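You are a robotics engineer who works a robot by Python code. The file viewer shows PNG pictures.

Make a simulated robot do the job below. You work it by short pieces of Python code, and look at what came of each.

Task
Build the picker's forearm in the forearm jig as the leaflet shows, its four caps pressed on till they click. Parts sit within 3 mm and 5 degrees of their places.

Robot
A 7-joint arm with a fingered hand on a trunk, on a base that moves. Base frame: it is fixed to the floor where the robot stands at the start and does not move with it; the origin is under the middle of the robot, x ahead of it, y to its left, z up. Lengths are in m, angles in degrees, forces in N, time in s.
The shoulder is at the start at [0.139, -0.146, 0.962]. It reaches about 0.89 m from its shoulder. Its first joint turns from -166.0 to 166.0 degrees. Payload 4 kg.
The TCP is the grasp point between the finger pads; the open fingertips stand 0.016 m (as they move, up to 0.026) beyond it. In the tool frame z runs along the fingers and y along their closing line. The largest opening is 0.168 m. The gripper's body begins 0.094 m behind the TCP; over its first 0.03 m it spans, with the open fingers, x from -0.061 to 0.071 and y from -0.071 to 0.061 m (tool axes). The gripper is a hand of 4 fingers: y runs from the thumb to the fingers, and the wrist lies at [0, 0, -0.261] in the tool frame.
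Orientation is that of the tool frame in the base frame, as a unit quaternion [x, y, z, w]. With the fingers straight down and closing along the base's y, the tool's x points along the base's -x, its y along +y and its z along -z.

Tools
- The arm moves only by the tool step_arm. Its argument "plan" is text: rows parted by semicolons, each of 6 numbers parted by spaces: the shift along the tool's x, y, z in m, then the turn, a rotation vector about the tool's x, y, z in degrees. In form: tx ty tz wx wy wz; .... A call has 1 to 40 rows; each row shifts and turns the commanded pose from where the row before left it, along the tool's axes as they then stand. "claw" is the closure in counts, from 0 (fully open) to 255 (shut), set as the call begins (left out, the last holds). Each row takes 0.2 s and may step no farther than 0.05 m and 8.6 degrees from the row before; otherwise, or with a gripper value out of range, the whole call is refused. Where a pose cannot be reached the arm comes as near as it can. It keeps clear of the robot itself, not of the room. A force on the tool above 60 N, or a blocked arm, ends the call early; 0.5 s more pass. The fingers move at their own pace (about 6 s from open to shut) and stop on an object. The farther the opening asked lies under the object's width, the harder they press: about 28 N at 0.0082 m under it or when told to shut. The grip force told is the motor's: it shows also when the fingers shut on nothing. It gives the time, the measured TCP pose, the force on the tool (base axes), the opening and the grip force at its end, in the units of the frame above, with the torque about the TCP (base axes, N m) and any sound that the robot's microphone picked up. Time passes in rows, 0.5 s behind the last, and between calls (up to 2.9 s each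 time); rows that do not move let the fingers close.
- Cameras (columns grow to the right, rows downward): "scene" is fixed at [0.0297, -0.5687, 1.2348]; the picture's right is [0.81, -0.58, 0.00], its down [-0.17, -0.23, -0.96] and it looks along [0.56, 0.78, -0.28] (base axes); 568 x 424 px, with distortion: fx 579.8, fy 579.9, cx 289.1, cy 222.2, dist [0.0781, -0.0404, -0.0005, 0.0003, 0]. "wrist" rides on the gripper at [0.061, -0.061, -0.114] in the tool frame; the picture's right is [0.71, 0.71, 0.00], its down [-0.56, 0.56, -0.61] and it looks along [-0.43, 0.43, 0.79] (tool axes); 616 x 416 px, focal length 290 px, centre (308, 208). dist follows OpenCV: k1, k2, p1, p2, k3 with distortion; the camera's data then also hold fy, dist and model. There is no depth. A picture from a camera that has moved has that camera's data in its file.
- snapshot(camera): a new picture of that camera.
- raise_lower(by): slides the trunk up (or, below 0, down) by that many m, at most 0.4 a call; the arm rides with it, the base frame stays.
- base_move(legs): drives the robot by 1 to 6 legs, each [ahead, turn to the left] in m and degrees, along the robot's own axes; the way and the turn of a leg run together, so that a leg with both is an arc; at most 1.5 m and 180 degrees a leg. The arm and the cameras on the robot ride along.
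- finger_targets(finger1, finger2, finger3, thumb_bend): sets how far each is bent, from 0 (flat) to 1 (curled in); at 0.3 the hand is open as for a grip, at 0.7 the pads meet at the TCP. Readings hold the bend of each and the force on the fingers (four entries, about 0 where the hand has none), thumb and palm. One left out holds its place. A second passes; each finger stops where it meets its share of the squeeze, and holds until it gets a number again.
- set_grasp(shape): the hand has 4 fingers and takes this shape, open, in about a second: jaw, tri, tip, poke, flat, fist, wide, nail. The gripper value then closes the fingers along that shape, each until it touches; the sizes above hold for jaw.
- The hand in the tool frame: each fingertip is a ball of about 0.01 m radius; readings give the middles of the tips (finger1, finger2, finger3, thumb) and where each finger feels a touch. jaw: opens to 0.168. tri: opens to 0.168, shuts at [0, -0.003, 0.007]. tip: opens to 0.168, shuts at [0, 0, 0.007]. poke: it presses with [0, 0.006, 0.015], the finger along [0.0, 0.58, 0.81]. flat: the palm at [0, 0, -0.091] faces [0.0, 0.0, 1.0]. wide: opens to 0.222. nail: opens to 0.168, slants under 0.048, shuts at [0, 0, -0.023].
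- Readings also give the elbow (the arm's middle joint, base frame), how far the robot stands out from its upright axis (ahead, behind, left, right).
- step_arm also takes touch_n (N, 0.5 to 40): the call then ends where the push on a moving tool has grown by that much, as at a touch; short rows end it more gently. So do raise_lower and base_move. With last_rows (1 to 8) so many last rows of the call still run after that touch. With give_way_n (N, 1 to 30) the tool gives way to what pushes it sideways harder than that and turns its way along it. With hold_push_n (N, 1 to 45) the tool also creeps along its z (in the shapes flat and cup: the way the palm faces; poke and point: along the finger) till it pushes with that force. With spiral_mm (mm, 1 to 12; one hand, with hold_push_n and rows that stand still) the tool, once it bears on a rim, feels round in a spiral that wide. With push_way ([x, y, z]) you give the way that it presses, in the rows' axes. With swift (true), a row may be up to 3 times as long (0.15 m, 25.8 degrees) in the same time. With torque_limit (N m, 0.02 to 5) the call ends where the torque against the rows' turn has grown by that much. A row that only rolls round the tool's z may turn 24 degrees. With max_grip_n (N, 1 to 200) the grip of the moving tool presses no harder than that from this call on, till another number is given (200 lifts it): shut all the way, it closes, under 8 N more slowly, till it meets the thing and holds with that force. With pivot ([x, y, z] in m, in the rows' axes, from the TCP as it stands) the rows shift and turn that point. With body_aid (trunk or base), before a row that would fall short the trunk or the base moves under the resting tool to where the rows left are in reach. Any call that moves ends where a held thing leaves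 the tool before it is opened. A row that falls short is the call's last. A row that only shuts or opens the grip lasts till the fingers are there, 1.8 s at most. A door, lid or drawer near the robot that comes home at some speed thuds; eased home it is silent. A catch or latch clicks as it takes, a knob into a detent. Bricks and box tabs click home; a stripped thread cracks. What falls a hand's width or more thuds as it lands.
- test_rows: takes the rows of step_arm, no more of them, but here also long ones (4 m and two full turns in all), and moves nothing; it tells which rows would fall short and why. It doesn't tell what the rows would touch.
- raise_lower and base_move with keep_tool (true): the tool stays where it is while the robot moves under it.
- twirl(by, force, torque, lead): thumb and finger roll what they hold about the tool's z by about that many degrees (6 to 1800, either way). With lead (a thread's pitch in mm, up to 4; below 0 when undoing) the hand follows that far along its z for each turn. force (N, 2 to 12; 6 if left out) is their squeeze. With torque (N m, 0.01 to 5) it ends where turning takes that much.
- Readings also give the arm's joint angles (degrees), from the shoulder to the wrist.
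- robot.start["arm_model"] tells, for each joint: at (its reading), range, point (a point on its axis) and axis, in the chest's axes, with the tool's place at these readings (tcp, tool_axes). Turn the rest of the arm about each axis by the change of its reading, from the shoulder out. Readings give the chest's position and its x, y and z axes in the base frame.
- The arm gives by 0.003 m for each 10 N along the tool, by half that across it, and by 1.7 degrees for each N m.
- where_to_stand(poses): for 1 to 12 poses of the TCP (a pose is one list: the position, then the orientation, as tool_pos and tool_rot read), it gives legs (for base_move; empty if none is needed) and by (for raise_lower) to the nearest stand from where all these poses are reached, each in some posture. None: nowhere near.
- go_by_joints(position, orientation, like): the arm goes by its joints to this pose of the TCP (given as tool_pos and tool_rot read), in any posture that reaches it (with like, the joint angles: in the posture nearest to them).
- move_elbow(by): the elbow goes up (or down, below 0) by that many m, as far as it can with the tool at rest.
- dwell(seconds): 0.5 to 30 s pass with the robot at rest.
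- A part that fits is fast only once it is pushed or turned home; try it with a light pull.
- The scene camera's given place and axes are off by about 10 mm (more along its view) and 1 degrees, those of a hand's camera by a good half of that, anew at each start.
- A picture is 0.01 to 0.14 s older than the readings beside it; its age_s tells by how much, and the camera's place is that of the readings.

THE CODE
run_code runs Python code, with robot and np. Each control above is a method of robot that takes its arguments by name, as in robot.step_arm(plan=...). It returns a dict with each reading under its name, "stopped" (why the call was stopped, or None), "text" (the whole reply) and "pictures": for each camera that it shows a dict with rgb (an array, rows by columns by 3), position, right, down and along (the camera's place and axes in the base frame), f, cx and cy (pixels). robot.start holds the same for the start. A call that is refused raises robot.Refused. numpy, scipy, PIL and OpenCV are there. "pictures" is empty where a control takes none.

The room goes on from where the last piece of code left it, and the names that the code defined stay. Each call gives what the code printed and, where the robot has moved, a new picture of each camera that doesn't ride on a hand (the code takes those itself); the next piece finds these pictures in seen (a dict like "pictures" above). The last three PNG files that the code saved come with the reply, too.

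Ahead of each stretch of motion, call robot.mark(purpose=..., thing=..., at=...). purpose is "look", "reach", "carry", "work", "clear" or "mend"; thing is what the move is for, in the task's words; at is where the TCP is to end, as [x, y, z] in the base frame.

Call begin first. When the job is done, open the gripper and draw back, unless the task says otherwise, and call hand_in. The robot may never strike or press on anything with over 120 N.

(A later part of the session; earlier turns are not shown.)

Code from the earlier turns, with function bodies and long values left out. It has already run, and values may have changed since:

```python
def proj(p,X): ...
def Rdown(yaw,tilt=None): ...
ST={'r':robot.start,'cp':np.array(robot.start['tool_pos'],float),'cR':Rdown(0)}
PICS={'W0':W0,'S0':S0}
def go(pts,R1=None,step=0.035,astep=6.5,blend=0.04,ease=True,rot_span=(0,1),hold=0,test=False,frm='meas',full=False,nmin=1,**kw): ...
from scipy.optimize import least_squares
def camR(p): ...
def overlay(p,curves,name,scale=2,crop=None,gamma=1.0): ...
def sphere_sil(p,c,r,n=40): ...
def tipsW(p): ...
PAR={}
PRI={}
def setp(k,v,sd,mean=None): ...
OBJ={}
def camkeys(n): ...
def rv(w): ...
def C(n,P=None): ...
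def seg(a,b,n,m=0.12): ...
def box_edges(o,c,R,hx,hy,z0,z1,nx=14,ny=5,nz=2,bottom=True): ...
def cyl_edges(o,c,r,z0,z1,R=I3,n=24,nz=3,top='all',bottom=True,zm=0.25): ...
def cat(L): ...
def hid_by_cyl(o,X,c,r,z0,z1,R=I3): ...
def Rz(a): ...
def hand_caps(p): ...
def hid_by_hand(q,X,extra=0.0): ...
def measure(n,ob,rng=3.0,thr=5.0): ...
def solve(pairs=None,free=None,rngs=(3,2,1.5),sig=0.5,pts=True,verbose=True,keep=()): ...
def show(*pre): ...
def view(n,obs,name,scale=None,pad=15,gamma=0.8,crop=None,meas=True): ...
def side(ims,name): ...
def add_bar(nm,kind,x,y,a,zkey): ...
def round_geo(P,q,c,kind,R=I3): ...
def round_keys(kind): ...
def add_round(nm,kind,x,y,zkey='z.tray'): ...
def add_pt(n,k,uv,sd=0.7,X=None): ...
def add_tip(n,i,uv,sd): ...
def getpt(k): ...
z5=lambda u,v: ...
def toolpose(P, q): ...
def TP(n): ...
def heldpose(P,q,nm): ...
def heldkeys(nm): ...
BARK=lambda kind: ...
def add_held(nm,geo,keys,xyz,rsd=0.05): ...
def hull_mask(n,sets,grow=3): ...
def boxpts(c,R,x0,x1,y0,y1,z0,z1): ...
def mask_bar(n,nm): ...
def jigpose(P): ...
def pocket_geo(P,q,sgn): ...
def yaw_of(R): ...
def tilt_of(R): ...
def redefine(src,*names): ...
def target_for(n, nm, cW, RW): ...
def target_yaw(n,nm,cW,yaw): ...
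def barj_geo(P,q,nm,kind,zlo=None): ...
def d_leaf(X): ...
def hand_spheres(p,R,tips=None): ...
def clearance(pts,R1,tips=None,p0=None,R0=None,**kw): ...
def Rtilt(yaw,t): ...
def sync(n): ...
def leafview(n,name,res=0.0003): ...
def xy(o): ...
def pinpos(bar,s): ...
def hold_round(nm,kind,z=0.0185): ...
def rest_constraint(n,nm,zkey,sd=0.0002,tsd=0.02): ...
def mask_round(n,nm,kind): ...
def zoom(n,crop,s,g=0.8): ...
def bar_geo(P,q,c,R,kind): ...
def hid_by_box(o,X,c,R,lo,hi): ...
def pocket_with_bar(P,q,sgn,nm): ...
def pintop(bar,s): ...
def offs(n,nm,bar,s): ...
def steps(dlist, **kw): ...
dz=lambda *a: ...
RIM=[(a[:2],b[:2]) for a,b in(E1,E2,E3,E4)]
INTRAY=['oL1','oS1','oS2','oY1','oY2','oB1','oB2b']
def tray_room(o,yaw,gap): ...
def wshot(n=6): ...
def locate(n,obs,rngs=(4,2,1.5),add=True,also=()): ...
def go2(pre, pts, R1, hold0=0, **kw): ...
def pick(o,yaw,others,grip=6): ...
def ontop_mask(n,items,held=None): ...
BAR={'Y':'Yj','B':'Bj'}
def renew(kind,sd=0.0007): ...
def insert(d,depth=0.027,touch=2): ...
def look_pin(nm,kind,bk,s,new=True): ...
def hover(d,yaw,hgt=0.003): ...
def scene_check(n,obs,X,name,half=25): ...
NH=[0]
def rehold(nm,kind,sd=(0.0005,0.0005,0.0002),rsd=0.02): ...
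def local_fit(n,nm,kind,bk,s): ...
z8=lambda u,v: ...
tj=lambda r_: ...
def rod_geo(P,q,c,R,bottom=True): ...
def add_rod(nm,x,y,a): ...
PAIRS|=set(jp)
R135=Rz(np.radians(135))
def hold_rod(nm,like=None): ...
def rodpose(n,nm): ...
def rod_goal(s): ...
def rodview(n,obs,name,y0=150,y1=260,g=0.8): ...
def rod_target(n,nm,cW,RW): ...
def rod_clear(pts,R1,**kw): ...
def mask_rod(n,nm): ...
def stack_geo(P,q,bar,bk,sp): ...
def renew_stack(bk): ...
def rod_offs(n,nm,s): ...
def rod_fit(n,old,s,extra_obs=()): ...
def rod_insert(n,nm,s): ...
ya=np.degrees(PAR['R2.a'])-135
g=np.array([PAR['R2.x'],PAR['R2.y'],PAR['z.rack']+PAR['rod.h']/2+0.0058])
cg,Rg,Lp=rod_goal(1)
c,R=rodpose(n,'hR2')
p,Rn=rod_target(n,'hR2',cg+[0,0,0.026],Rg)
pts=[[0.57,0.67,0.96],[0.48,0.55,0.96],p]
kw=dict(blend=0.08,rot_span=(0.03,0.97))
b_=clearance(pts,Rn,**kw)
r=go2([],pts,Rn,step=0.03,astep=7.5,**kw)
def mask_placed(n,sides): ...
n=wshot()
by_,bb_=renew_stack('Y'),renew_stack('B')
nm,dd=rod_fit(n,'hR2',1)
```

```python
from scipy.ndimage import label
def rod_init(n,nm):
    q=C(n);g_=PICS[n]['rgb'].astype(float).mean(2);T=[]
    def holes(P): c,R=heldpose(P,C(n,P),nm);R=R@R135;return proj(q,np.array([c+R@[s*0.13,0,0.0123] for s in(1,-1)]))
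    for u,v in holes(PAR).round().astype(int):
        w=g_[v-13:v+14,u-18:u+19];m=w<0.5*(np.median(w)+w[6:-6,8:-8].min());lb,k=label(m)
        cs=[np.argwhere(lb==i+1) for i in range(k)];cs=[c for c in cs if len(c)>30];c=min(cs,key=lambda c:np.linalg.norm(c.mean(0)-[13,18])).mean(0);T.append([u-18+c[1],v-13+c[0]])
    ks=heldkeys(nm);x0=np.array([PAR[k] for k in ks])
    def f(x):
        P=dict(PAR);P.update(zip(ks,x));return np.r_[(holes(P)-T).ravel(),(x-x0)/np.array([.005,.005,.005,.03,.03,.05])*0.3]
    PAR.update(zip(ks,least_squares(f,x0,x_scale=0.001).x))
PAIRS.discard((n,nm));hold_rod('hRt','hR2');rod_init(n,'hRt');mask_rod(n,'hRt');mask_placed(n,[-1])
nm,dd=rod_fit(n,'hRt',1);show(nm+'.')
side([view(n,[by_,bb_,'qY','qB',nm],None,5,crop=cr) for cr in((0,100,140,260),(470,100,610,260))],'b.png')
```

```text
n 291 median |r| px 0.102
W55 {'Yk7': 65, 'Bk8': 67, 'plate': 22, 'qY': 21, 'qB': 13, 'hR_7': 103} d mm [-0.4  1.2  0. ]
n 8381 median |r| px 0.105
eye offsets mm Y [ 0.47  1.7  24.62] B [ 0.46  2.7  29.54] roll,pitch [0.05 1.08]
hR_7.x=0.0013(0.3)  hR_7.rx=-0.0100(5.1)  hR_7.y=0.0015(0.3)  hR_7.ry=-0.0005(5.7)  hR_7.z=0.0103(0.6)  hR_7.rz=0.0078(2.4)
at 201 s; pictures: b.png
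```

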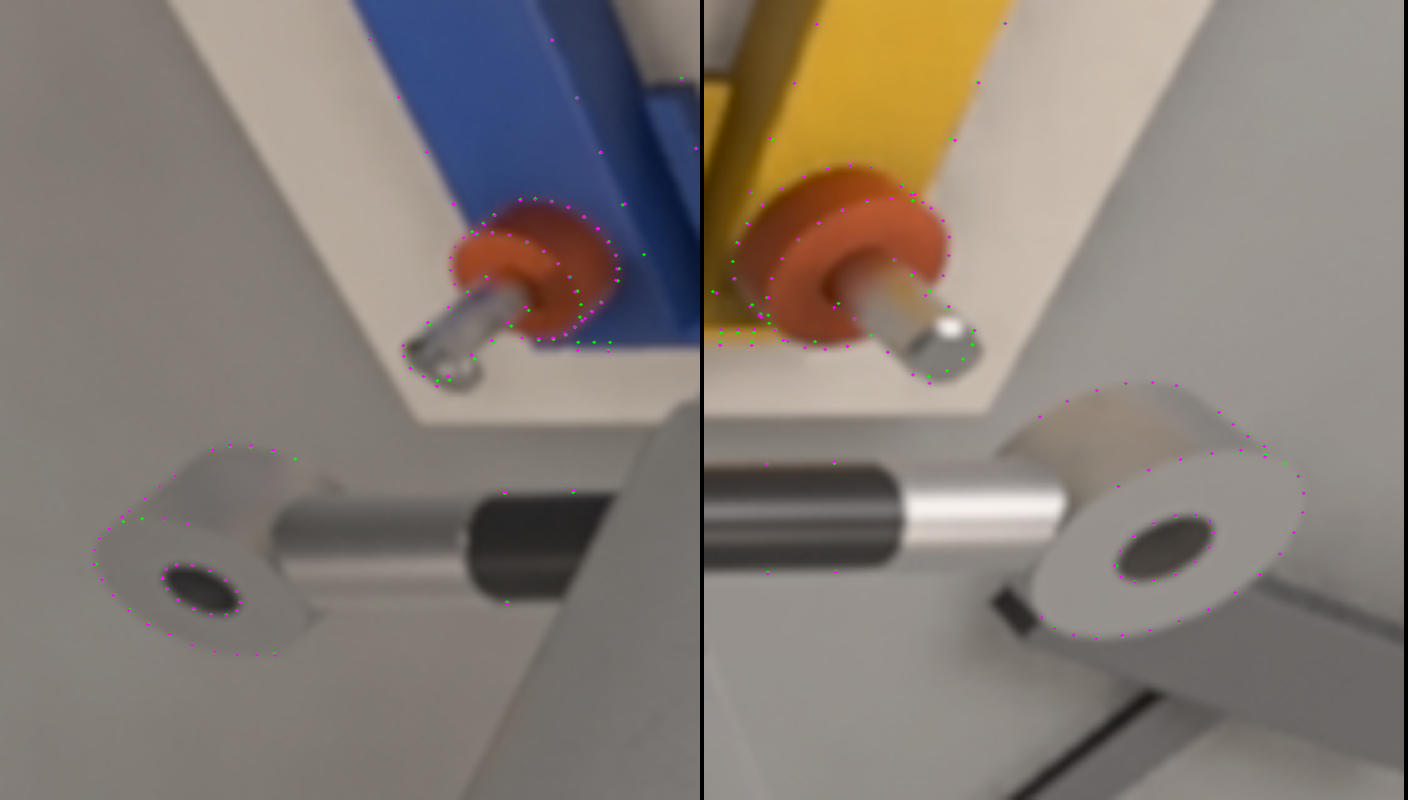

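```python
cg,Rg,Lp=rod_goal(1);p,Rn=rod_target(n,nm,cg+[0,0,0.004],Rg)
r=go([p+[0,0,0.01],p],Rn,frm='cmd',step=0.007,blend=0.004);print(r['joint angles'],r['finger forces'])
n=wshot();hold_rod('hRt',nm);rod_init(n,'hRt');mask_rod(n,'hRt');mask_placed(n,[-1]);nm,dd=rod_fit(n,'hRt',1);show(nm+'.')
side([view(n,[by_,bb_,'qY','qB',nm],None,5,crop=cr) for cr in((0,100,140,260),(470,100,610,260))],'b.png')
```

```text
t 202.8 stop: None pos [0.4675, 0.4289, 0.9204] ypr [-43.94  -0.36  -0.02] F [-0.4, 0.4, -0.7] M [0.02, 0.0, -0.05] gap 0.0193 grip 11.7
    touch : [[0.0122, 0.0045, 0.0047], [0.0051, 0.013, 0.0039], [-0.0135, -0.0054, 0.0052], [-0.0051, -0.0123, 0.0057]]
    joints allow a turn about the tool's z of : [220.0, -130.0]
[-69.7, 71.9, -7.6, 130.1, 0.1, 57.2, -47.0] [8.7, 10.0, 11.6, 0.0, 13.0, 0.0]
n 239 median |r| px 0.115
W56 {'Yk7': 55, 'Bk8': 58, 'plate': 12, 'qY': 18, 'qB': 9, 'hR_8': 87} d mm [-0.7 -0.9  0.7]
n 8619 median |r| px 0.105
eye offsets mm Y [ 0.27 -1.37  4.4 ] B [ 0.27 -0.5   4.21] roll,pitch [-0.19 -0.04]
hR_8.x=0.0013(0.3)  hR_8.rx=-0.0004(5.4)  hR_8.y=0.0014(0.4)  hR_8.ry=0.0027(6.7)  hR_8.z=0.0102(0.6)  hR_8.rz=0.0095(2.6)
at 203 s; pictures: scene, b.png
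```

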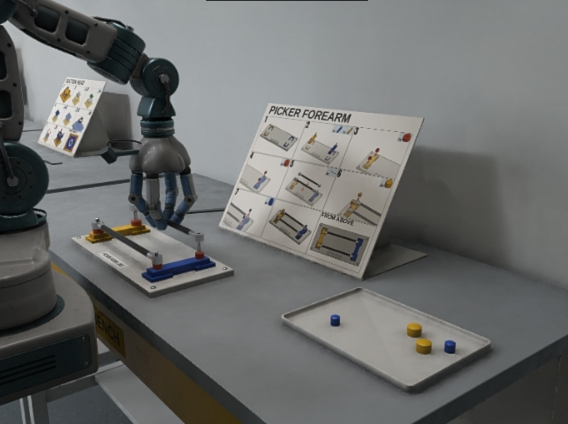

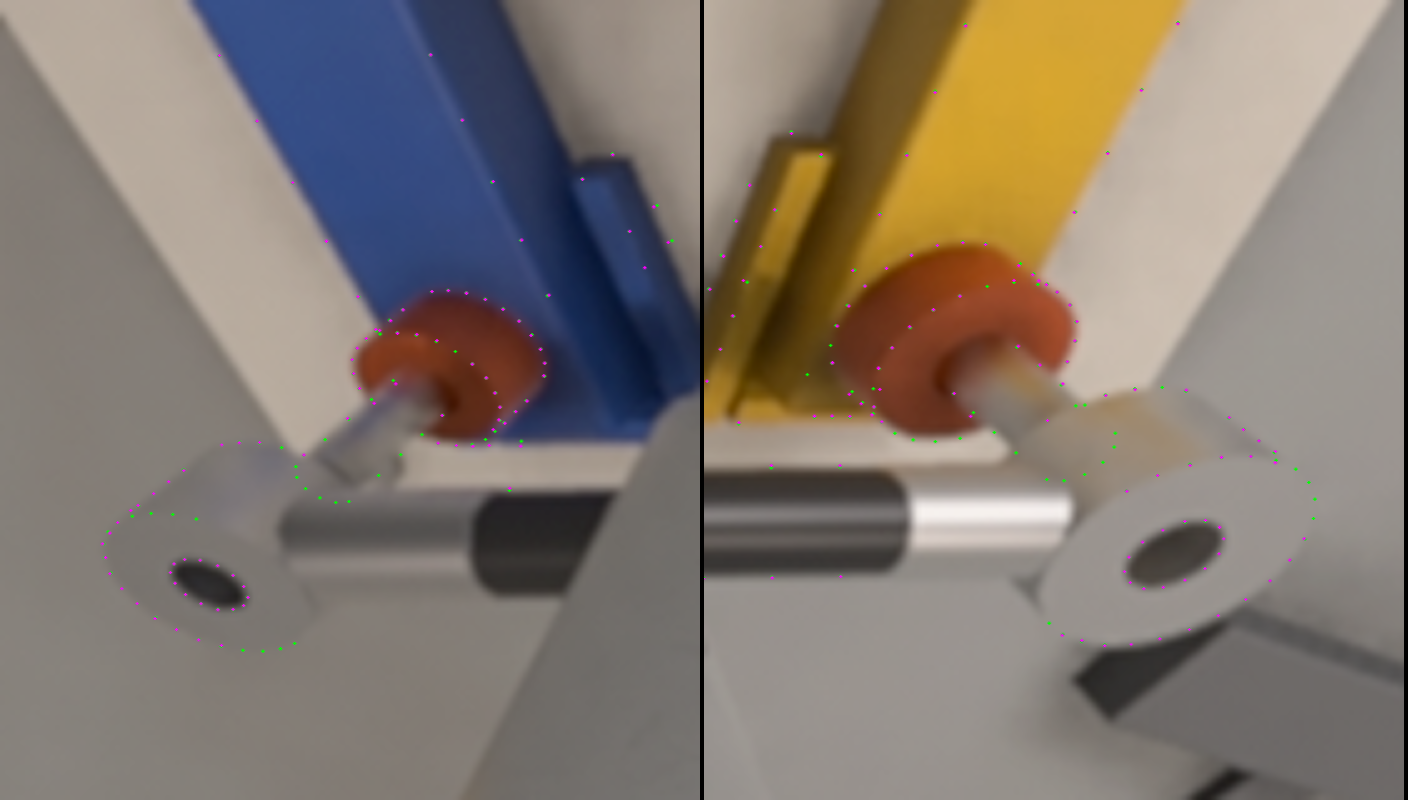

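```python
rod_insert(n,nm,1)
n=wshot();mask_rod(n,nm);mask_placed(n,[-1]);NH[0]+=1;nm3='hR_%d'%NH[0];hold_rod(nm3,nm);locate(n,['plate','qY','qB',nm3],also=(nm3+'.',),add=False);rod_offs(n,nm3,1)
side([view(n,[nm3],None,5,crop=cr) for cr in((0,120,140,280),(470,120,610,280))],'b.png')
for o,gp in(('oY1',0.032),('oY2',0.032),('oB1',0.026),('oB2b',0.026)):
    for yw in range(-135,31,15): print(o,yw,tray_room(o,yw,gp))
```

```text
t 205.5 stop: None pos [0.4683, 0.43, 0.8974] ypr [-43.94  -0.49   0.3 ] F [0.0, 0.9, 0.2] M [-0.02, 0.03, 0.02] gap 0.0193 grip 11.8
    touch : [[0.0118, 0.0054, 0.0057], [0.0052, 0.0133, 0.0038], [-0.0132, -0.0051, 0.0048], [-0.0052, -0.0117, 0.0048]]
    joints allow a turn about the tool's z of : [220.0, -140.0]
depth mm 19.0 [8.9, 10.3, 11.7, 0.1, 12.9, 0.1]
n 112 median |r| px 0.179
W57 {'plate': 5, 'qY': 12, 'qB': 7, 'hR_9': 88} d mm [-0.2 -0.4  1.2]
eye offsets mm Y [ -0.15  -0.09 -19.1 ] B [ -0.06   0.78 -19.42] roll,pitch [-0.55 -0.07]
oY1 -135 [(24, 'oY2'), (-6, 'rim'), 96]
oY1 -120 [(20, 'rim'), (-12, 'rim'), 82]
oY1 -105 [(17, 'rim'), (-10, 'rim'), 85]
oY1 -90 [(16, 'rim'), (-6, 'rim'), 103]
oY1 -75 [(10, 'oY2'), (-8, 'rim'), 130]
oY1 -60 [(4, 'oY2'), (-11, 'rim'), 161]
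oY1 -45 [(0, 'oY2'), (-4, 'rim'), 152]
oY1 -30 [(-1, 'oY2'), (4, 'rim'), 148]
oY1 -15 [(2, 'oY2'), (-9, 'rim'), 149]
oY1 0 [(7, 'oY2'), (-11, 'rim'), 155]
oY1 15 [(13, 'oY2'), (-13, 'rim'), 152]
oY1 30 [(20, 'oY2'), (-2, 'rim'), 122]
oY2 -135 [(-9, 'oB2b'), (-11, 'rim'), 137]
oY2 -120 [(-8, 'oB2b'), (3, 'rim'), 125]
oY2 -105 [(-3, 'oB2b'), (26, 'rim'), 128]
oY2 -90 [(4, 'oB2b'), (26, 'oB1'), 145]
oY2 -75 [(10, 'oB2b'), (-1, 'oB1'), 171]
oY2 -60 [(4, 'oY1'), (11, 'oB1'), 202]
oY2 -45 [(0, 'oY1'), (-3, 'rim'), 194]
oY2 -30 [(-1, 'oY1'), (-13, 'rim'), 191]
oY2 -15 [(2, 'oY1'), (-13, 'rim'), 192]
oY2 0 [(7, 'oY1'), (-8, 'rim'), 198]
oY2 15 [(2, 'oB2b'), (-10, 'rim'), 189]
oY2 30 [(-4, 'oB2b'), (-13, 'rim'), 159]
oB1 -135 [(25, 'rim'), (-13, 'rim'), 64]
oB1 -120 [(21, 'rim'), (-12, 'rim'), 84]
oB1 -105 [(19, 'rim'), (4, 'rim'), 111]
oB1 -90 [(18, 'rim'), (18, 'rim'), 139]
oB1 -75 [(18, 'rim'), (-4, 'oY2'), 130]
oB1 -60 [(20, 'rim'), (-6, 'oY1'), 126]
oB1 -45 [(24, 'rim'), (-6, 'oY1'), 127]
oB1 -30 [(28, 'rim'), (4, 'rim'), 133]
oB1 -15 [(28, 'rim'), (-9, 'rim'), 134]
oB1 0 [(27, 'rim'), (-11, 'rim'), 103]
oB1 15 [(27, 'rim'), (-12, 'rim'), 75]
oB1 30 [(29, 'rim'), (-3, 'rim'), 59]
oB2b -135 [(-9, 'oY2'), (1, 'rim'), 155]
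oB2b -120 [(-9, 'oY2'), (-12, 'rim'), 138]
oB2b -105 [(-5, 'oY2'), (6, 'rim'), 134]
oB2b -90 [(1, 'oY2'), (15, 'oY1'), 145]
oB2b -75 [(7, 'oY2'), (19, 'oY1'), 167]
oB2b -60 [(5, 'rim'), (27, 'oB1'), 196]
oB2b -45 [(0, 'rim'), (13, 'rim'), 206]
oB2b -30 [(-4, 'rim'), (2, 'rim'), 201]
oB2b -15 [(-6, 'rim'), (-11, 'rim'), 200]
oB2b 0 [(-7, 'rim'), (-11, 'rim'), 204]
oB2b 15 [(-7, 'rim'), (-11, 'rim'), 211]
oB2b 30 [(-6, 'oY2'), (2, 'rim'), 180]
at 206 s; pictures: scene, b.png
```

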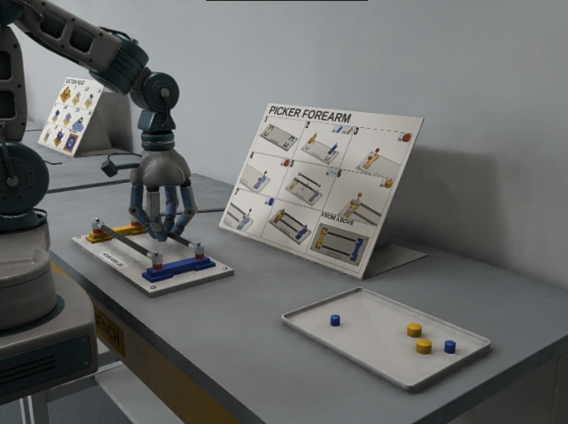

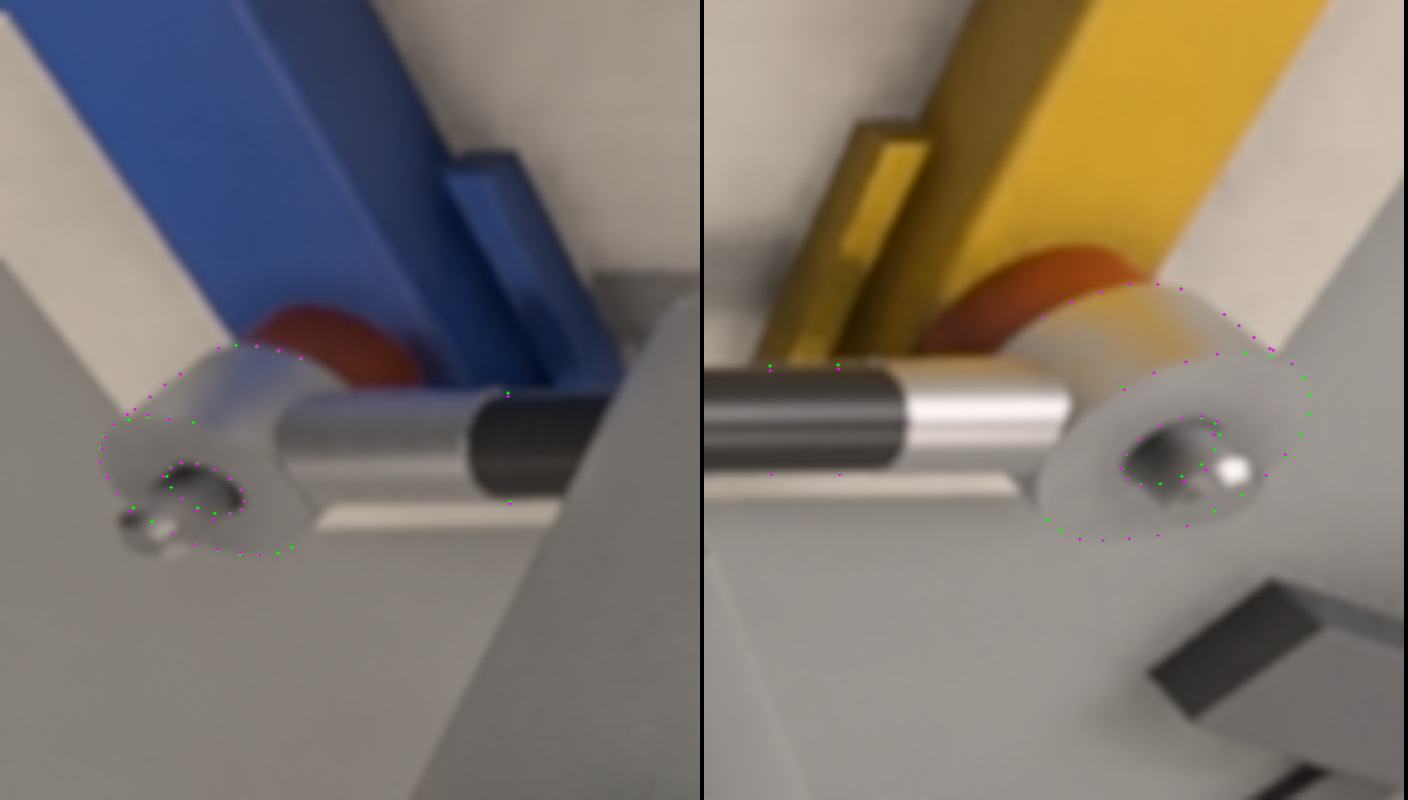

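```python
def jaw_room(o,yaw,gap,present):
    c=xy(o);R=Rdown(yaw);P=np.array([c+R.apply(d)[:2]*r_ for d in([1,0,0],[-1,0,0],[0,1,0],[0,-1,0]) for r_ in np.linspace(0.015,gap/2+0.0115,4)]);best=(1,'')
    for k in present:
        if k!=o: best=min(best,(np.linalg.norm(P-xy(k),axis=1).min()-0.0105-PAR['k.r'+OBJ[k]['kind']],k))
    for a,b in RIM:
        u=(b-a)/np.linalg.norm(b-a);s=np.clip((P-a)@u,-0.035,np.linalg.norm(b-a)+0.035);best=min(best,(np.linalg.norm(P-a-s[:,None]*u,axis=1).min()-0.012,'rim'))
    return round(best[0]*1000),best[1]
for o,gp,pr in(('oY1',0.03,INTRAY),('oY2',0.03,['oB2b']),('oB2b',0.023,[]),('oB1',0.024,[])): print(o,[(yw,jaw_room(o,yw,gp,pr)[0]) for yw in range(-90,1,10)])
robot.mark(purpose='clear',thing='rod',at=list(ST['cp']+[0,0,0.04]))
r=steps(dz(0,0,0,0,3,8,13,16),claw=196)
robot.mark(purpose='reach',thing='yellow cap',at=[*xy('oY1'),0.872])
pts=[ST['cp']+[0.005,-0.04,0.018],[0.53,0.08,0.955],[*xy('oY1'),0.935],[*xy('oY1'),0.90]];kw=dict(blend=0.05,rot_span=(0.05,0.9))
b_=clearance(pts,Rdown(-70),**kw);assert b_['leaf'][0]>0.02
r=go2([],pts,Rdown(-70),step=0.04,claw=209,**kw);print(r['joint angles'],r['fingertips'])
for o in INTRAY: OBJ[o]['extra']=-0.001
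n=wshot();locate(n,INTRAY);sync(n);print(ST['cp'],xy('oY1'))
view(n,INTRAY,'a.png',2,crop=(0,0,616,416));
```

```text
oY1 [(-90, 7), (-80, 11), (-70, 8), (-60, 4), (-50, 0), (-40, -2), (-30, -2), (-20, 0), (-10, 3), (0, 7)]
oY2 [(-90, 4), (-80, 5), (-70, 0), (-60, -5), (-50, -8), (-40, -10), (-30, -9), (-20, -5), (-10, -1), (0, 4)]
oB2b [(-90, -7), (-80, -7), (-70, -6), (-60, -4), (-50, -2), (-40, -1), (-30, -3), (-20, -5), (-10, -6), (0, -7)]
oB1 [(-90, 18), (-80, 18), (-70, 19), (-60, 20), (-50, 23), (-40, 24), (-30, 22), (-20, 20), (-10, 18), (0, 18)]
t 208.2 stop: None pos [0.4674, 0.4294, 0.9371] ypr [-43.94  -0.53   0.4 ] F [0.2, -0.4, 0.2] M [-0.03, 0.01, 0.05] gap 0.0418 grip 0.1
    joints allow a turn about the tool's z of : [220.0, -130.0]
{'leaf': (0.1289, 'f2.1', array([0.546, 0.035, 0.95 ])), 'wall': (0.2499, 'f2.1', array([ 0.59 , -0.089,  0.91 ])), 'table': (0.0336, 'f3.2', array([ 0.59 , -0.089,  0.9  ]))}
t 212.0 stop: None pos [0.5907, -0.0908, 0.8988] ypr [-69.8   -0.1    0.35] F [-0.1, -0.2, -1.1] M [0.0, -0.01, 0.01] gap 0.0291 grip 0.0
    joints allow a turn about the tool's z of : [240.0, -100.0]
[-7.0, 63.5, 40.4, 68.3, -0.8, 71.6, -74.5] [[0.0258, 0.0006, 0.0062], [0.0002, 0.0249, 0.0078], [-0.0252, -0.0005, 0.0076], [-0.0003, -0.0236, 0.0071]]
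n 56 median |r| px 0.172
W58 {'oY1': 27, 'oY2': 18, 'oB1': 0, 'oB2b': 11} d mm [ 0.6 -0.9  0.4]
[ 0.5914 -0.0901  0.8985] [ 0.5902 -0.0895]
at 212 s; pictures: scene, a.png
```

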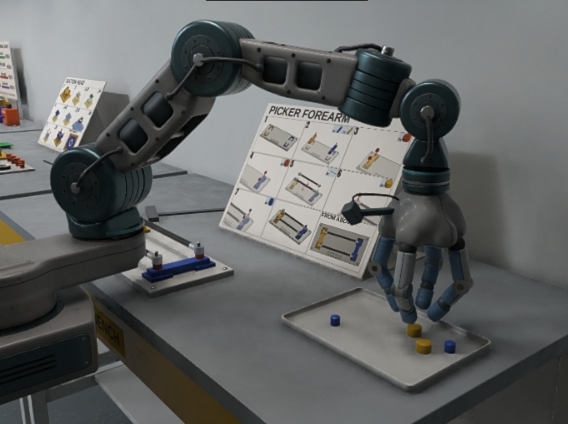

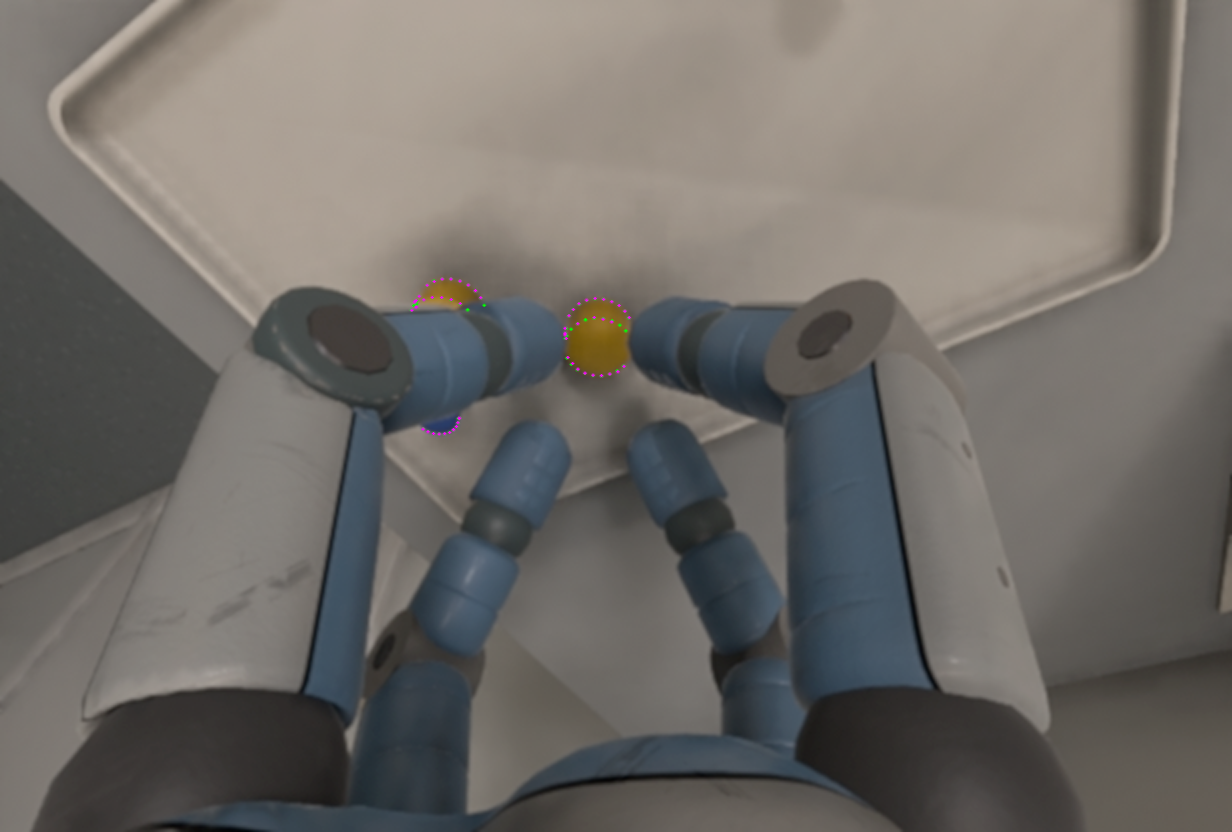

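```python
def pick_cap(o,yaw,others,grip=12,z=0.8722):
    kind=OBJ[o]['kind'];g=np.array([*xy(o),z])
    r=go([g+[0,0,0.015],g],Rdown(yaw),frm='cmd',step=0.005,blend=0.004,touch_n=2)
    assert r['tool_pos'][2]<0.8755
    r=go(ST['cp'],frm='cmd',claw=255,max_grip_n=grip,hold=2);print(r['fingertips'],r['finger forces'])
    n=wshot();nm='h'+o[1:]+'c';hold_round(nm,kind,ST['cp'][2]-PAR['z.tray']);OBJ[nm]['extra']=-0.0012;INTRAY.remove(o);mask_round(n,nm,kind)
    PRI[nm+'.x']=(0.0,0.001);PRI[nm+'.y']=(0.0,0.001)
    rest_constraint(n,nm,'z.tray',0.0004);jp=[(n,k) for k in others+[nm]]
    solve(jp,free=lambda k:k.startswith((n+'.',nm+'.')),rngs=(3,2,1.5));PAIRS.update(jp);show(nm+'.');sync(n)
    return n,nm
n0,nm=pick_cap('oY1',-70,['oY2','oB2b'])
robot.mark(purpose='carry',thing='yellow cap',at=list(pintop(BAR['Y'],1)+[0,0,0.012]))
r=steps(dz(3,7,12,12));print(r['finger forces'])
n=wshot();nm2=rehold(nm,'Y');solve([(n,nm2)],free=lambda k:k.startswith(nm2+'.'),pts=False);show(nm2+'.')
side([view(n0,[nm],None,8,crop=(260,150,340,240)),view(n,[nm2],None,8,crop=(260,150,340,240))],'a.png')
```

```text
t 214.1 stop: None pos [0.5891, -0.0903, 0.8717] ypr [-70.21   0.07  -0.09] F [0.2, 0.2, 0.7] M [0.01, 0.01, -0.04] gap 0.0294 grip 0.0
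    touch : [None, [-0.002, 0.0258, 0.0177], None, None]
    joints allow a turn about the tool's z of : [240.0, -100.0]
t 215.7 stop: None pos [0.589, -0.0904, 0.8714] ypr [-70.21   0.07  -0.09] F [-0.3, -0.2, 0.7] M [0.01, 0.01, -0.03] gap 0.0182 grip 11.7
    mean force : [0.14, 0.28, 0.36]
    touch : [[0.0099, 0.0004, 0.0061], [-0.0001, 0.009, 0.0057], [-0.0088, 0.0007, 0.0063], [0.0004, -0.0111, 0.0057]]
    joints allow a turn about the tool's z of : [240.0, -100.0]
[[0.0169, 0.0006, 0.0067], [-0.0003, 0.0159, 0.0053], [-0.0162, 0.0001, 0.0062], [-0.0006, -0.0178, 0.0057]] [9.7, 11.0, 10.5, 0.1, 10.6, 0.0]
n 29 median |r| px 0.103
hY1c.x=0.0007(0.4)  hY1c.rx=0.0007(16.5)  hY1c.y=-0.0002(0.3)  hY1c.ry=-0.0033(17.7)  hY1c.z=0.0189(0.5)  hY1c.rz=0.0000(0.1)
t 217.0 stop: None pos [0.5892, -0.0892, 0.9056] ypr [-70.21   0.07  -0.09] F [-1.0, -1.4, 0.9] M [0.01, -0.02, -0.03] gap 0.0182 grip 12.2
    touch : [[0.0097, 0.0002, 0.0053], [0.0001, 0.0089, 0.0059], [-0.008, -0.0004, 0.0058], [-0.0002, -0.0107, 0.0062]]
    joints allow a turn about the tool's z of : [240.0, -100.0]
[9.8, 11.1, 10.3, 0.0, 10.6, 0.0]
n 7 median |r| px 0.032
hY_10.x=0.0007(0.2)  hY_10.rx=-0.0017(15.9)  hY_10.y=-0.0002(0.2)  hY_10.ry=-0.0018(17.5)  hY_10.z=0.0189(0.2)  hY_10.rz=-0.0000(0.1)
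at 217 s; pictures: scene, a.png
```

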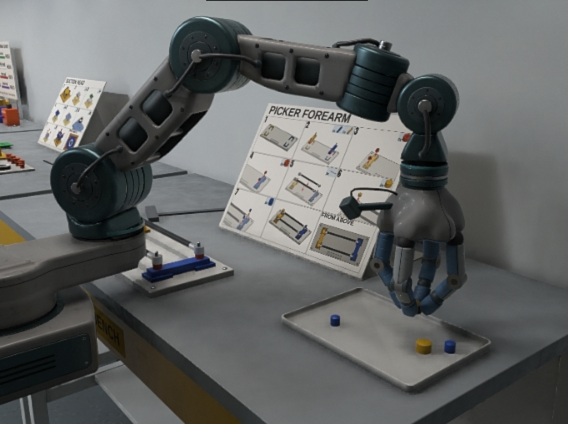

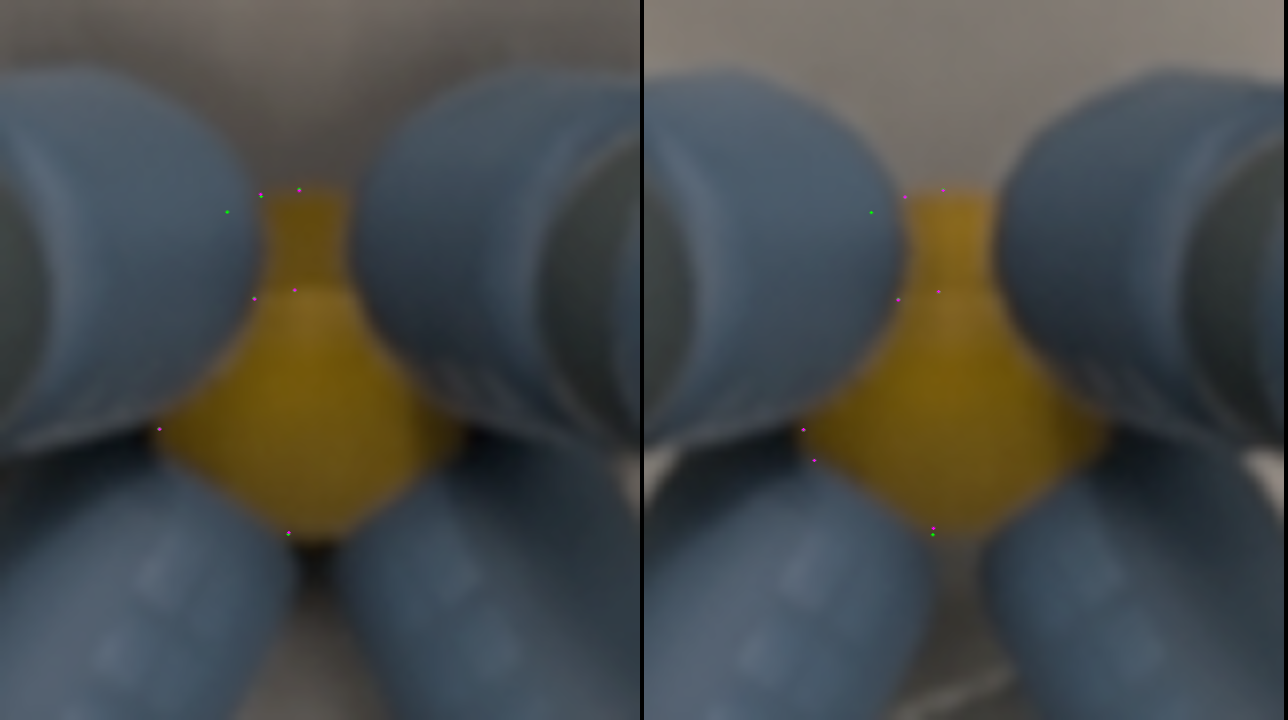

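```python
def cap_gap_geo(P,q,c,R,kind):
    ol=R.T@(q['position']-c);a=np.arctan2(ol[1],ol[0]);r_=P['k.r'+kind];H=P['k.h'+kind]
    w=np.radians([-5,0,5]) if kind=='Y' else np.radians([-2,0,2])
    A=np.r_[w,w,w+np.pi,w+np.radians(88),w-np.radians(88)]+a;Z=np.r_[0*w,np.full(12,H)]
    X=np.c_[r_*np.cos(A),r_*np.sin(A),Z];T=np.c_[-np.sin(A),np.cos(A),0*A]
    return c+X@R.T,T@R.T,np.ones(len(A),bool)
def as_gap(nm,kind):
    OBJ[nm]['fn']=lambda P,q:cap_gap_geo(P,q,*heldpose(P,q,nm),kind);OBJ[nm]['extra']=-0.1
as_gap(nm,'Y');PAIRS.add((n,nm));solve([(n0,nm),(n,nm)],free=lambda k:k.startswith(nm+'.'));show(nm+'.');sync(n)
def full_geo(P,q,bar,bk,capped):
    o=q['position'];c=np.array([P[bar+'.x'],P[bar+'.y'],P['J.z']]);R=Rz(P[bar+'.a']);hh=P['bar.h'];H=P['pin.h'];r_=P['pin.r'+bk]
    ro=P['rod.rb' if bk=='Y' else 'rod.rs'];sg=-1 if bk=='Y' else 1;z0=P['sp.z']+0.01;z1=z0+P['rod.h']
    X,T,V=box_edges(o,c,R,P['bar.l']/2,P['bar.w']/2,0,hh,ny=8);V&=X[:,2]>c[2]+hh-0.0005;L=[]
    for s in(1,-1):
        pc=c+R@np.array([s*P['bar.p']/2,0,0]);ec=pc+[P['%s.s%d.x'%(bar,s+1)],P['%s.s%d.y'%(bar,s+1)],0]
        lo,hi=sorted([sg*ro*0.6,sg*0.25]);tube=lambda Y:hid_by_box(o,Y,ec,R,[-0.0072,lo,z0],[0.0072,hi,z1+0.001])
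        V&=~hid_by_cyl(o,X,ec,ro+0.0015,hh-0.001,z1+0.001)&~tube(X)
        e=cyl_edges(o,ec,ro,z0,z1,n=32,nz=4,bottom=False);e[2][:]&=~tube(e[0])
        if s in capped:
            hid=lambda Y:hid_by_cyl(o,Y,pc,P['k.r'+bk]+0.001,z1,z1+0.015)
        else:
            hid=lambda Y:hid_by_cyl(o,Y,pc,r_+0.001,z1,H+0.001)
            d=o-pc-[0,0,H];ang=np.degrees(np.arctan2(np.hypot(d[0],d[1]),d[2]))
            a=cyl_edges(o,pc,r_,z1,H-0.001,n=12,nz=3,top='far',bottom=False);b=cyl_edges(o,pc,P['pin.t'+bk],hh,H,n=20,nz=1,bottom=False);b[2][20:]=False
            (a if ang<14 else b)[2][:]=False;L+=[a,b]
        V&=~hid(X);e[2][:]&=~hid(e[0]);L.append(e)
    return cat([(X,T,V)]+L)
CAPPED={'Y':(),'B':()}
def renew_full(bk):
    nm=renew_stack(bk);cp=tuple(CAPPED[bk]);OBJ[nm]['fn']=lambda P,q:full_geo(P,q,nm,bk,cp);OBJ[nm]['keys']+=['rod.h','rod.rb','rod.rs'];return nm
def hid_by_rods(q,X):
    o=q['position'];Hd=np.zeros(len(X),bool)
    for s in(1,-1):
        c,R,_=rod_goal(s);c=c-[0,0,0.0197];Hd|=hid_by_box(o,X,c,R,[-.13,-.007,-.001],[.13,.007,.013])
        for u,r_ in((1,.0135),(-1,.0105)): Hd|=hid_by_cyl(o,X,c+R@[u*.13,0,0],r_,-0.011,0.026)
    return Hd
def behind_rods(fn):
    def f(P,q):
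        X,T,V=fn(P,q)
        if MEASURING[0]: V=V&~hid_by_rods(q,X)
        return X,T,V
    return f
MEASURING=[False];_measure=measure
def measure(*a,**k):
    MEASURING[0]=True
    try: return _measure(*a,**k)
    finally: MEASURING[0]=False
for o in('plate','qY','qB'): OBJ[o+'R']={'fn':behind_rods(OBJ[o]['fn']),'keys':OBJ[o]['keys']}
def look_cap(nm,bk,s,new=True,glob=True):
    n=wshot();mask_round(n,nm,bk)
    if new: renew_full(bk)
    obs=[BAR[bk],'plateR','q'+bk+'R'];locate(n,obs,add=False)
    locate(n,obs,also=(BAR[bk]+'.',) if new else (),rngs=(2,1.5))
    if glob: solve(rngs=(1.5,))
    nm2=rehold(nm,bk,(0.0004,0.0004,0.0002));as_gap(nm2,bk);solve([(n,nm2)],free=lambda k:k.startswith(nm2+'.'),pts=False,rngs=(2,1.5));show(nm2+'.',BAR[bk]+'.')
    d=offs(n,nm2,BAR[bk],s);sync(n);return n,nm2,d
p=pintop(BAR['Y'],1)+[0,0,0.045+0.019]
pts=[ST['cp']+[-0.005,0.02,0.04],[0.51,0.2,0.975],p];b_=clearance(pts,Rdown(-43.5),blend=0.05);assert b_['leaf'][0]>0.02
r=go2([],pts,Rdown(-43.5),blend=0.05,step=0.045);print(r['joint angles'],r['finger forces'])
n,nm2,d=look_cap(nm,'Y',1)
view(n,[nm2,BAR['Y'],'plateR','qYR'],'a.png',5,crop=(190,0,430,240));
```

```text
n 30 median |r| px 0.098
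hY1c.x=0.0006(0.3)  hY1c.rx=0.0008(15.5)  hY1c.y=-0.0002(0.3)  hY1c.ry=-0.0015(14.9)  hY1c.z=0.0190(0.3)  hY1c.rz=0.0000(0.1)
{'leaf': (0.1309, 'f2.1', array([0.553, 0.046, 0.958])), 'wall': (0.2595, 'body', array([ 0.589, -0.086,  0.908])), 'table': (0.0423, 'f1.2', array([ 0.589, -0.086,  0.908]))}
t 221.1 stop: None pos [0.4604, 0.5618, 0.9671] ypr [-43.18   0.08  -0.21] F [-0.1, -0.5, -0.8] M [-0.02, -0.02, 0.01] gap 0.0182 grip 12.2
    touch : [[0.0098, 0.0002, 0.0058], [0.0008, 0.009, 0.0057], [-0.0091, 0.0011, 0.0068], [-0.0002, -0.0103, 0.0058]]
    joints allow a turn about the tool's z of : [200.0, -150.0]
[-80.8, 59.0, -0.4, 112.9, 0.5, 67.6, -24.1] [9.8, 11.0, 10.2, 0.0, 10.5, 0.0]
n 125 median |r| px 0.217
W61 {'Yk9': 82, 'plateR': 24, 'qYR': 19} d mm [-1.1  0.7 -0.5]
n 126 median |r| px 0.109
W61 {'Yk9': 83, 'plateR': 24, 'qYR': 19} d mm [-0.8  0.5 -0.5]
n 8859 median |r| px 0.106
n 14 median |r| px 0.118
hY_11.x=0.0005(0.2)  hY_11.rx=0.0046(15.5)  hY_11.y=-0.0002(0.2)  hY_11.ry=-0.0021(14.9)  hY_11.z=0.0190(0.2)  hY_11.rz=0.0000(0.1)
Yk9.x=0.4246(0.2)  Yk9.y=0.5618(0.2)  Yk9.a=0.0205(2.5)  Yk9.s0.x=0.0004(0.1)  Yk9.s0.y=0.0001(0.1)  Yk9.s2.x=-0.0000(0.2)  Yk9.s2.y=-0.0002(0.2)
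offset mm [-3.67  0.32 40.23] tilt [ 0.1 -0.3]
at 221 s; pictures: scene, a.png
```

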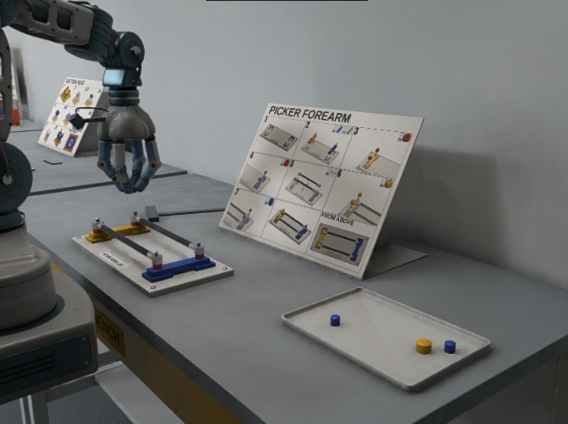

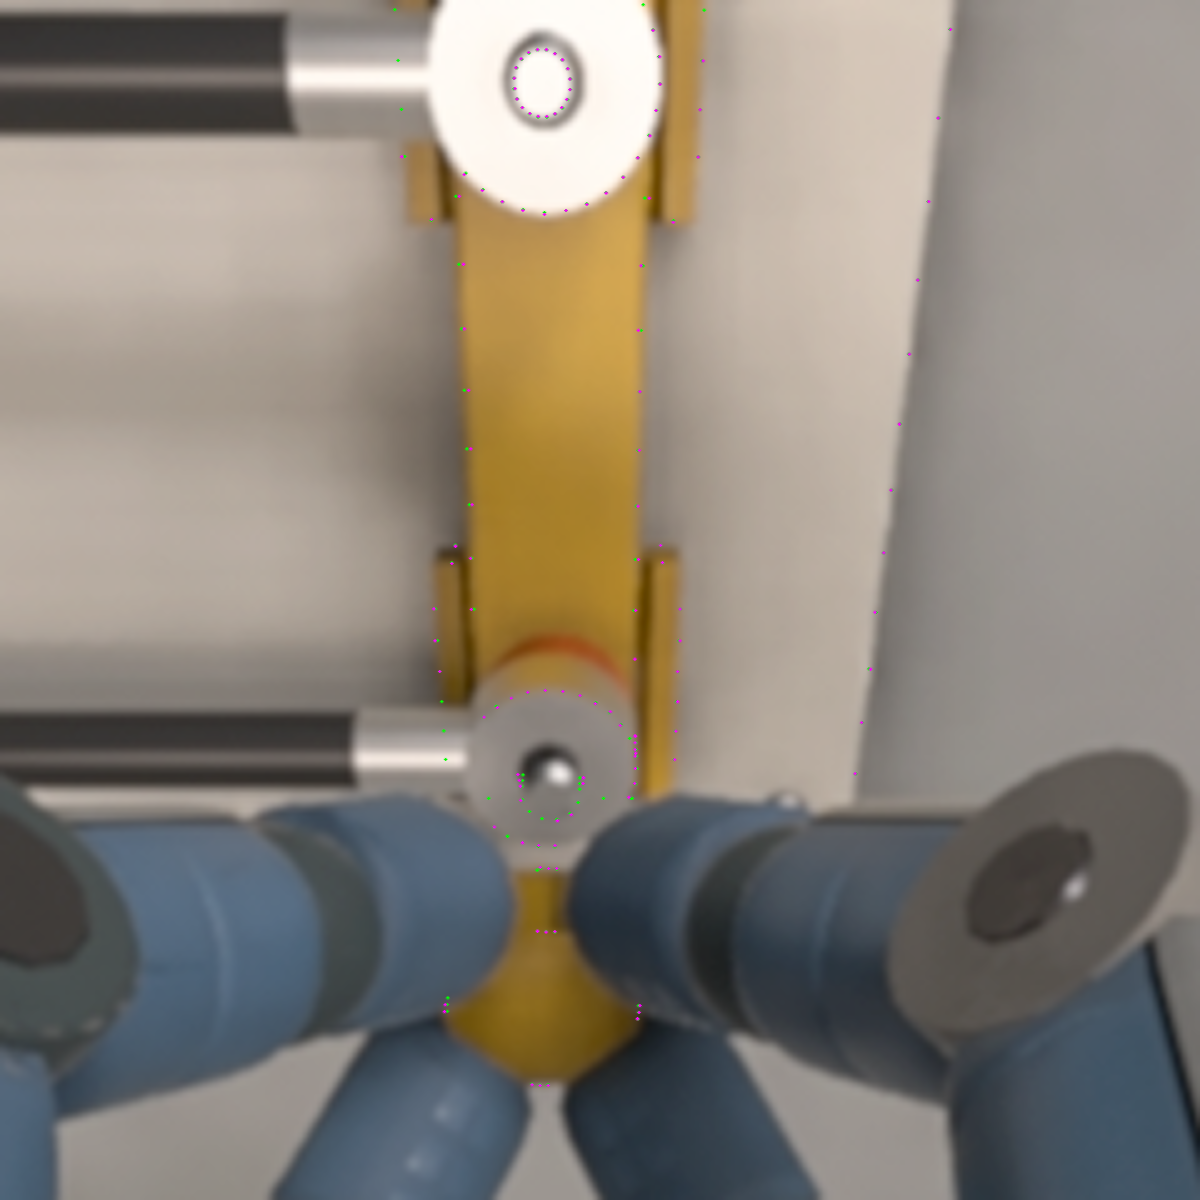

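```python
hover(d,-43.5)
n,nm2,d=look_cap(nm,'Y',1,new=False)
view(n,[nm2,BAR['Y'],'plateR','qYR'],'a.png',5,crop=(190,0,430,240));
```

```text
t 223.1 stop: None pos [0.4652, 0.5601, 0.9302] ypr [-43.33   0.04  -0.11] F [-0.6, -0.2, 0.0] M [-0.04, -0.01, 0.05] gap 0.0182 grip 12.4
    touch : [[0.0107, -0.0005, 0.0065], [0.0002, 0.009, 0.0057], [-0.0093, 0.0007, 0.0069], [0.0007, -0.011, 0.0056]]
    joints allow a turn about the tool's z of : [190.0, -150.0]
[-80.3, 59.2, 2.6, 117.0, 0.2, 60.4, -24.4]
n 89 median |r| px 0.1
W62 {'Yk9': 53, 'plateR': 19, 'qYR': 17} d mm [ 0.3 -0.1 -0.1]
n 89 median |r| px 0.099
W62 {'Yk9': 53, 'plateR': 19, 'qYR': 17} d mm [ 0.3 -0.1 -0.1]
n 8947 median |r| px 0.105
n 14 median |r| px 0.05
hY_12.x=0.0004(0.2)  hY_12.rx=0.0011(15.6)  hY_12.y=-0.0003(0.2)  hY_12.ry=0.0069(14.8)  hY_12.z=0.0190(0.2)  hY_12.rz=0.0000(0.1)
Yk9.x=0.4246(0.2)  Yk9.y=0.5618(0.2)  Yk9.a=0.0220(2.0)  Yk9.s0.x=0.0004(0.1)  Yk9.s0.y=0.0001(0.1)  Yk9.s2.x=-0.0000(0.1)  Yk9.s2.y=-0.0003(0.1)
offset mm [ 1.1  -1.78  4.18] tilt [-0.   0.3]
at 223 s; pictures: scene, a.png
```

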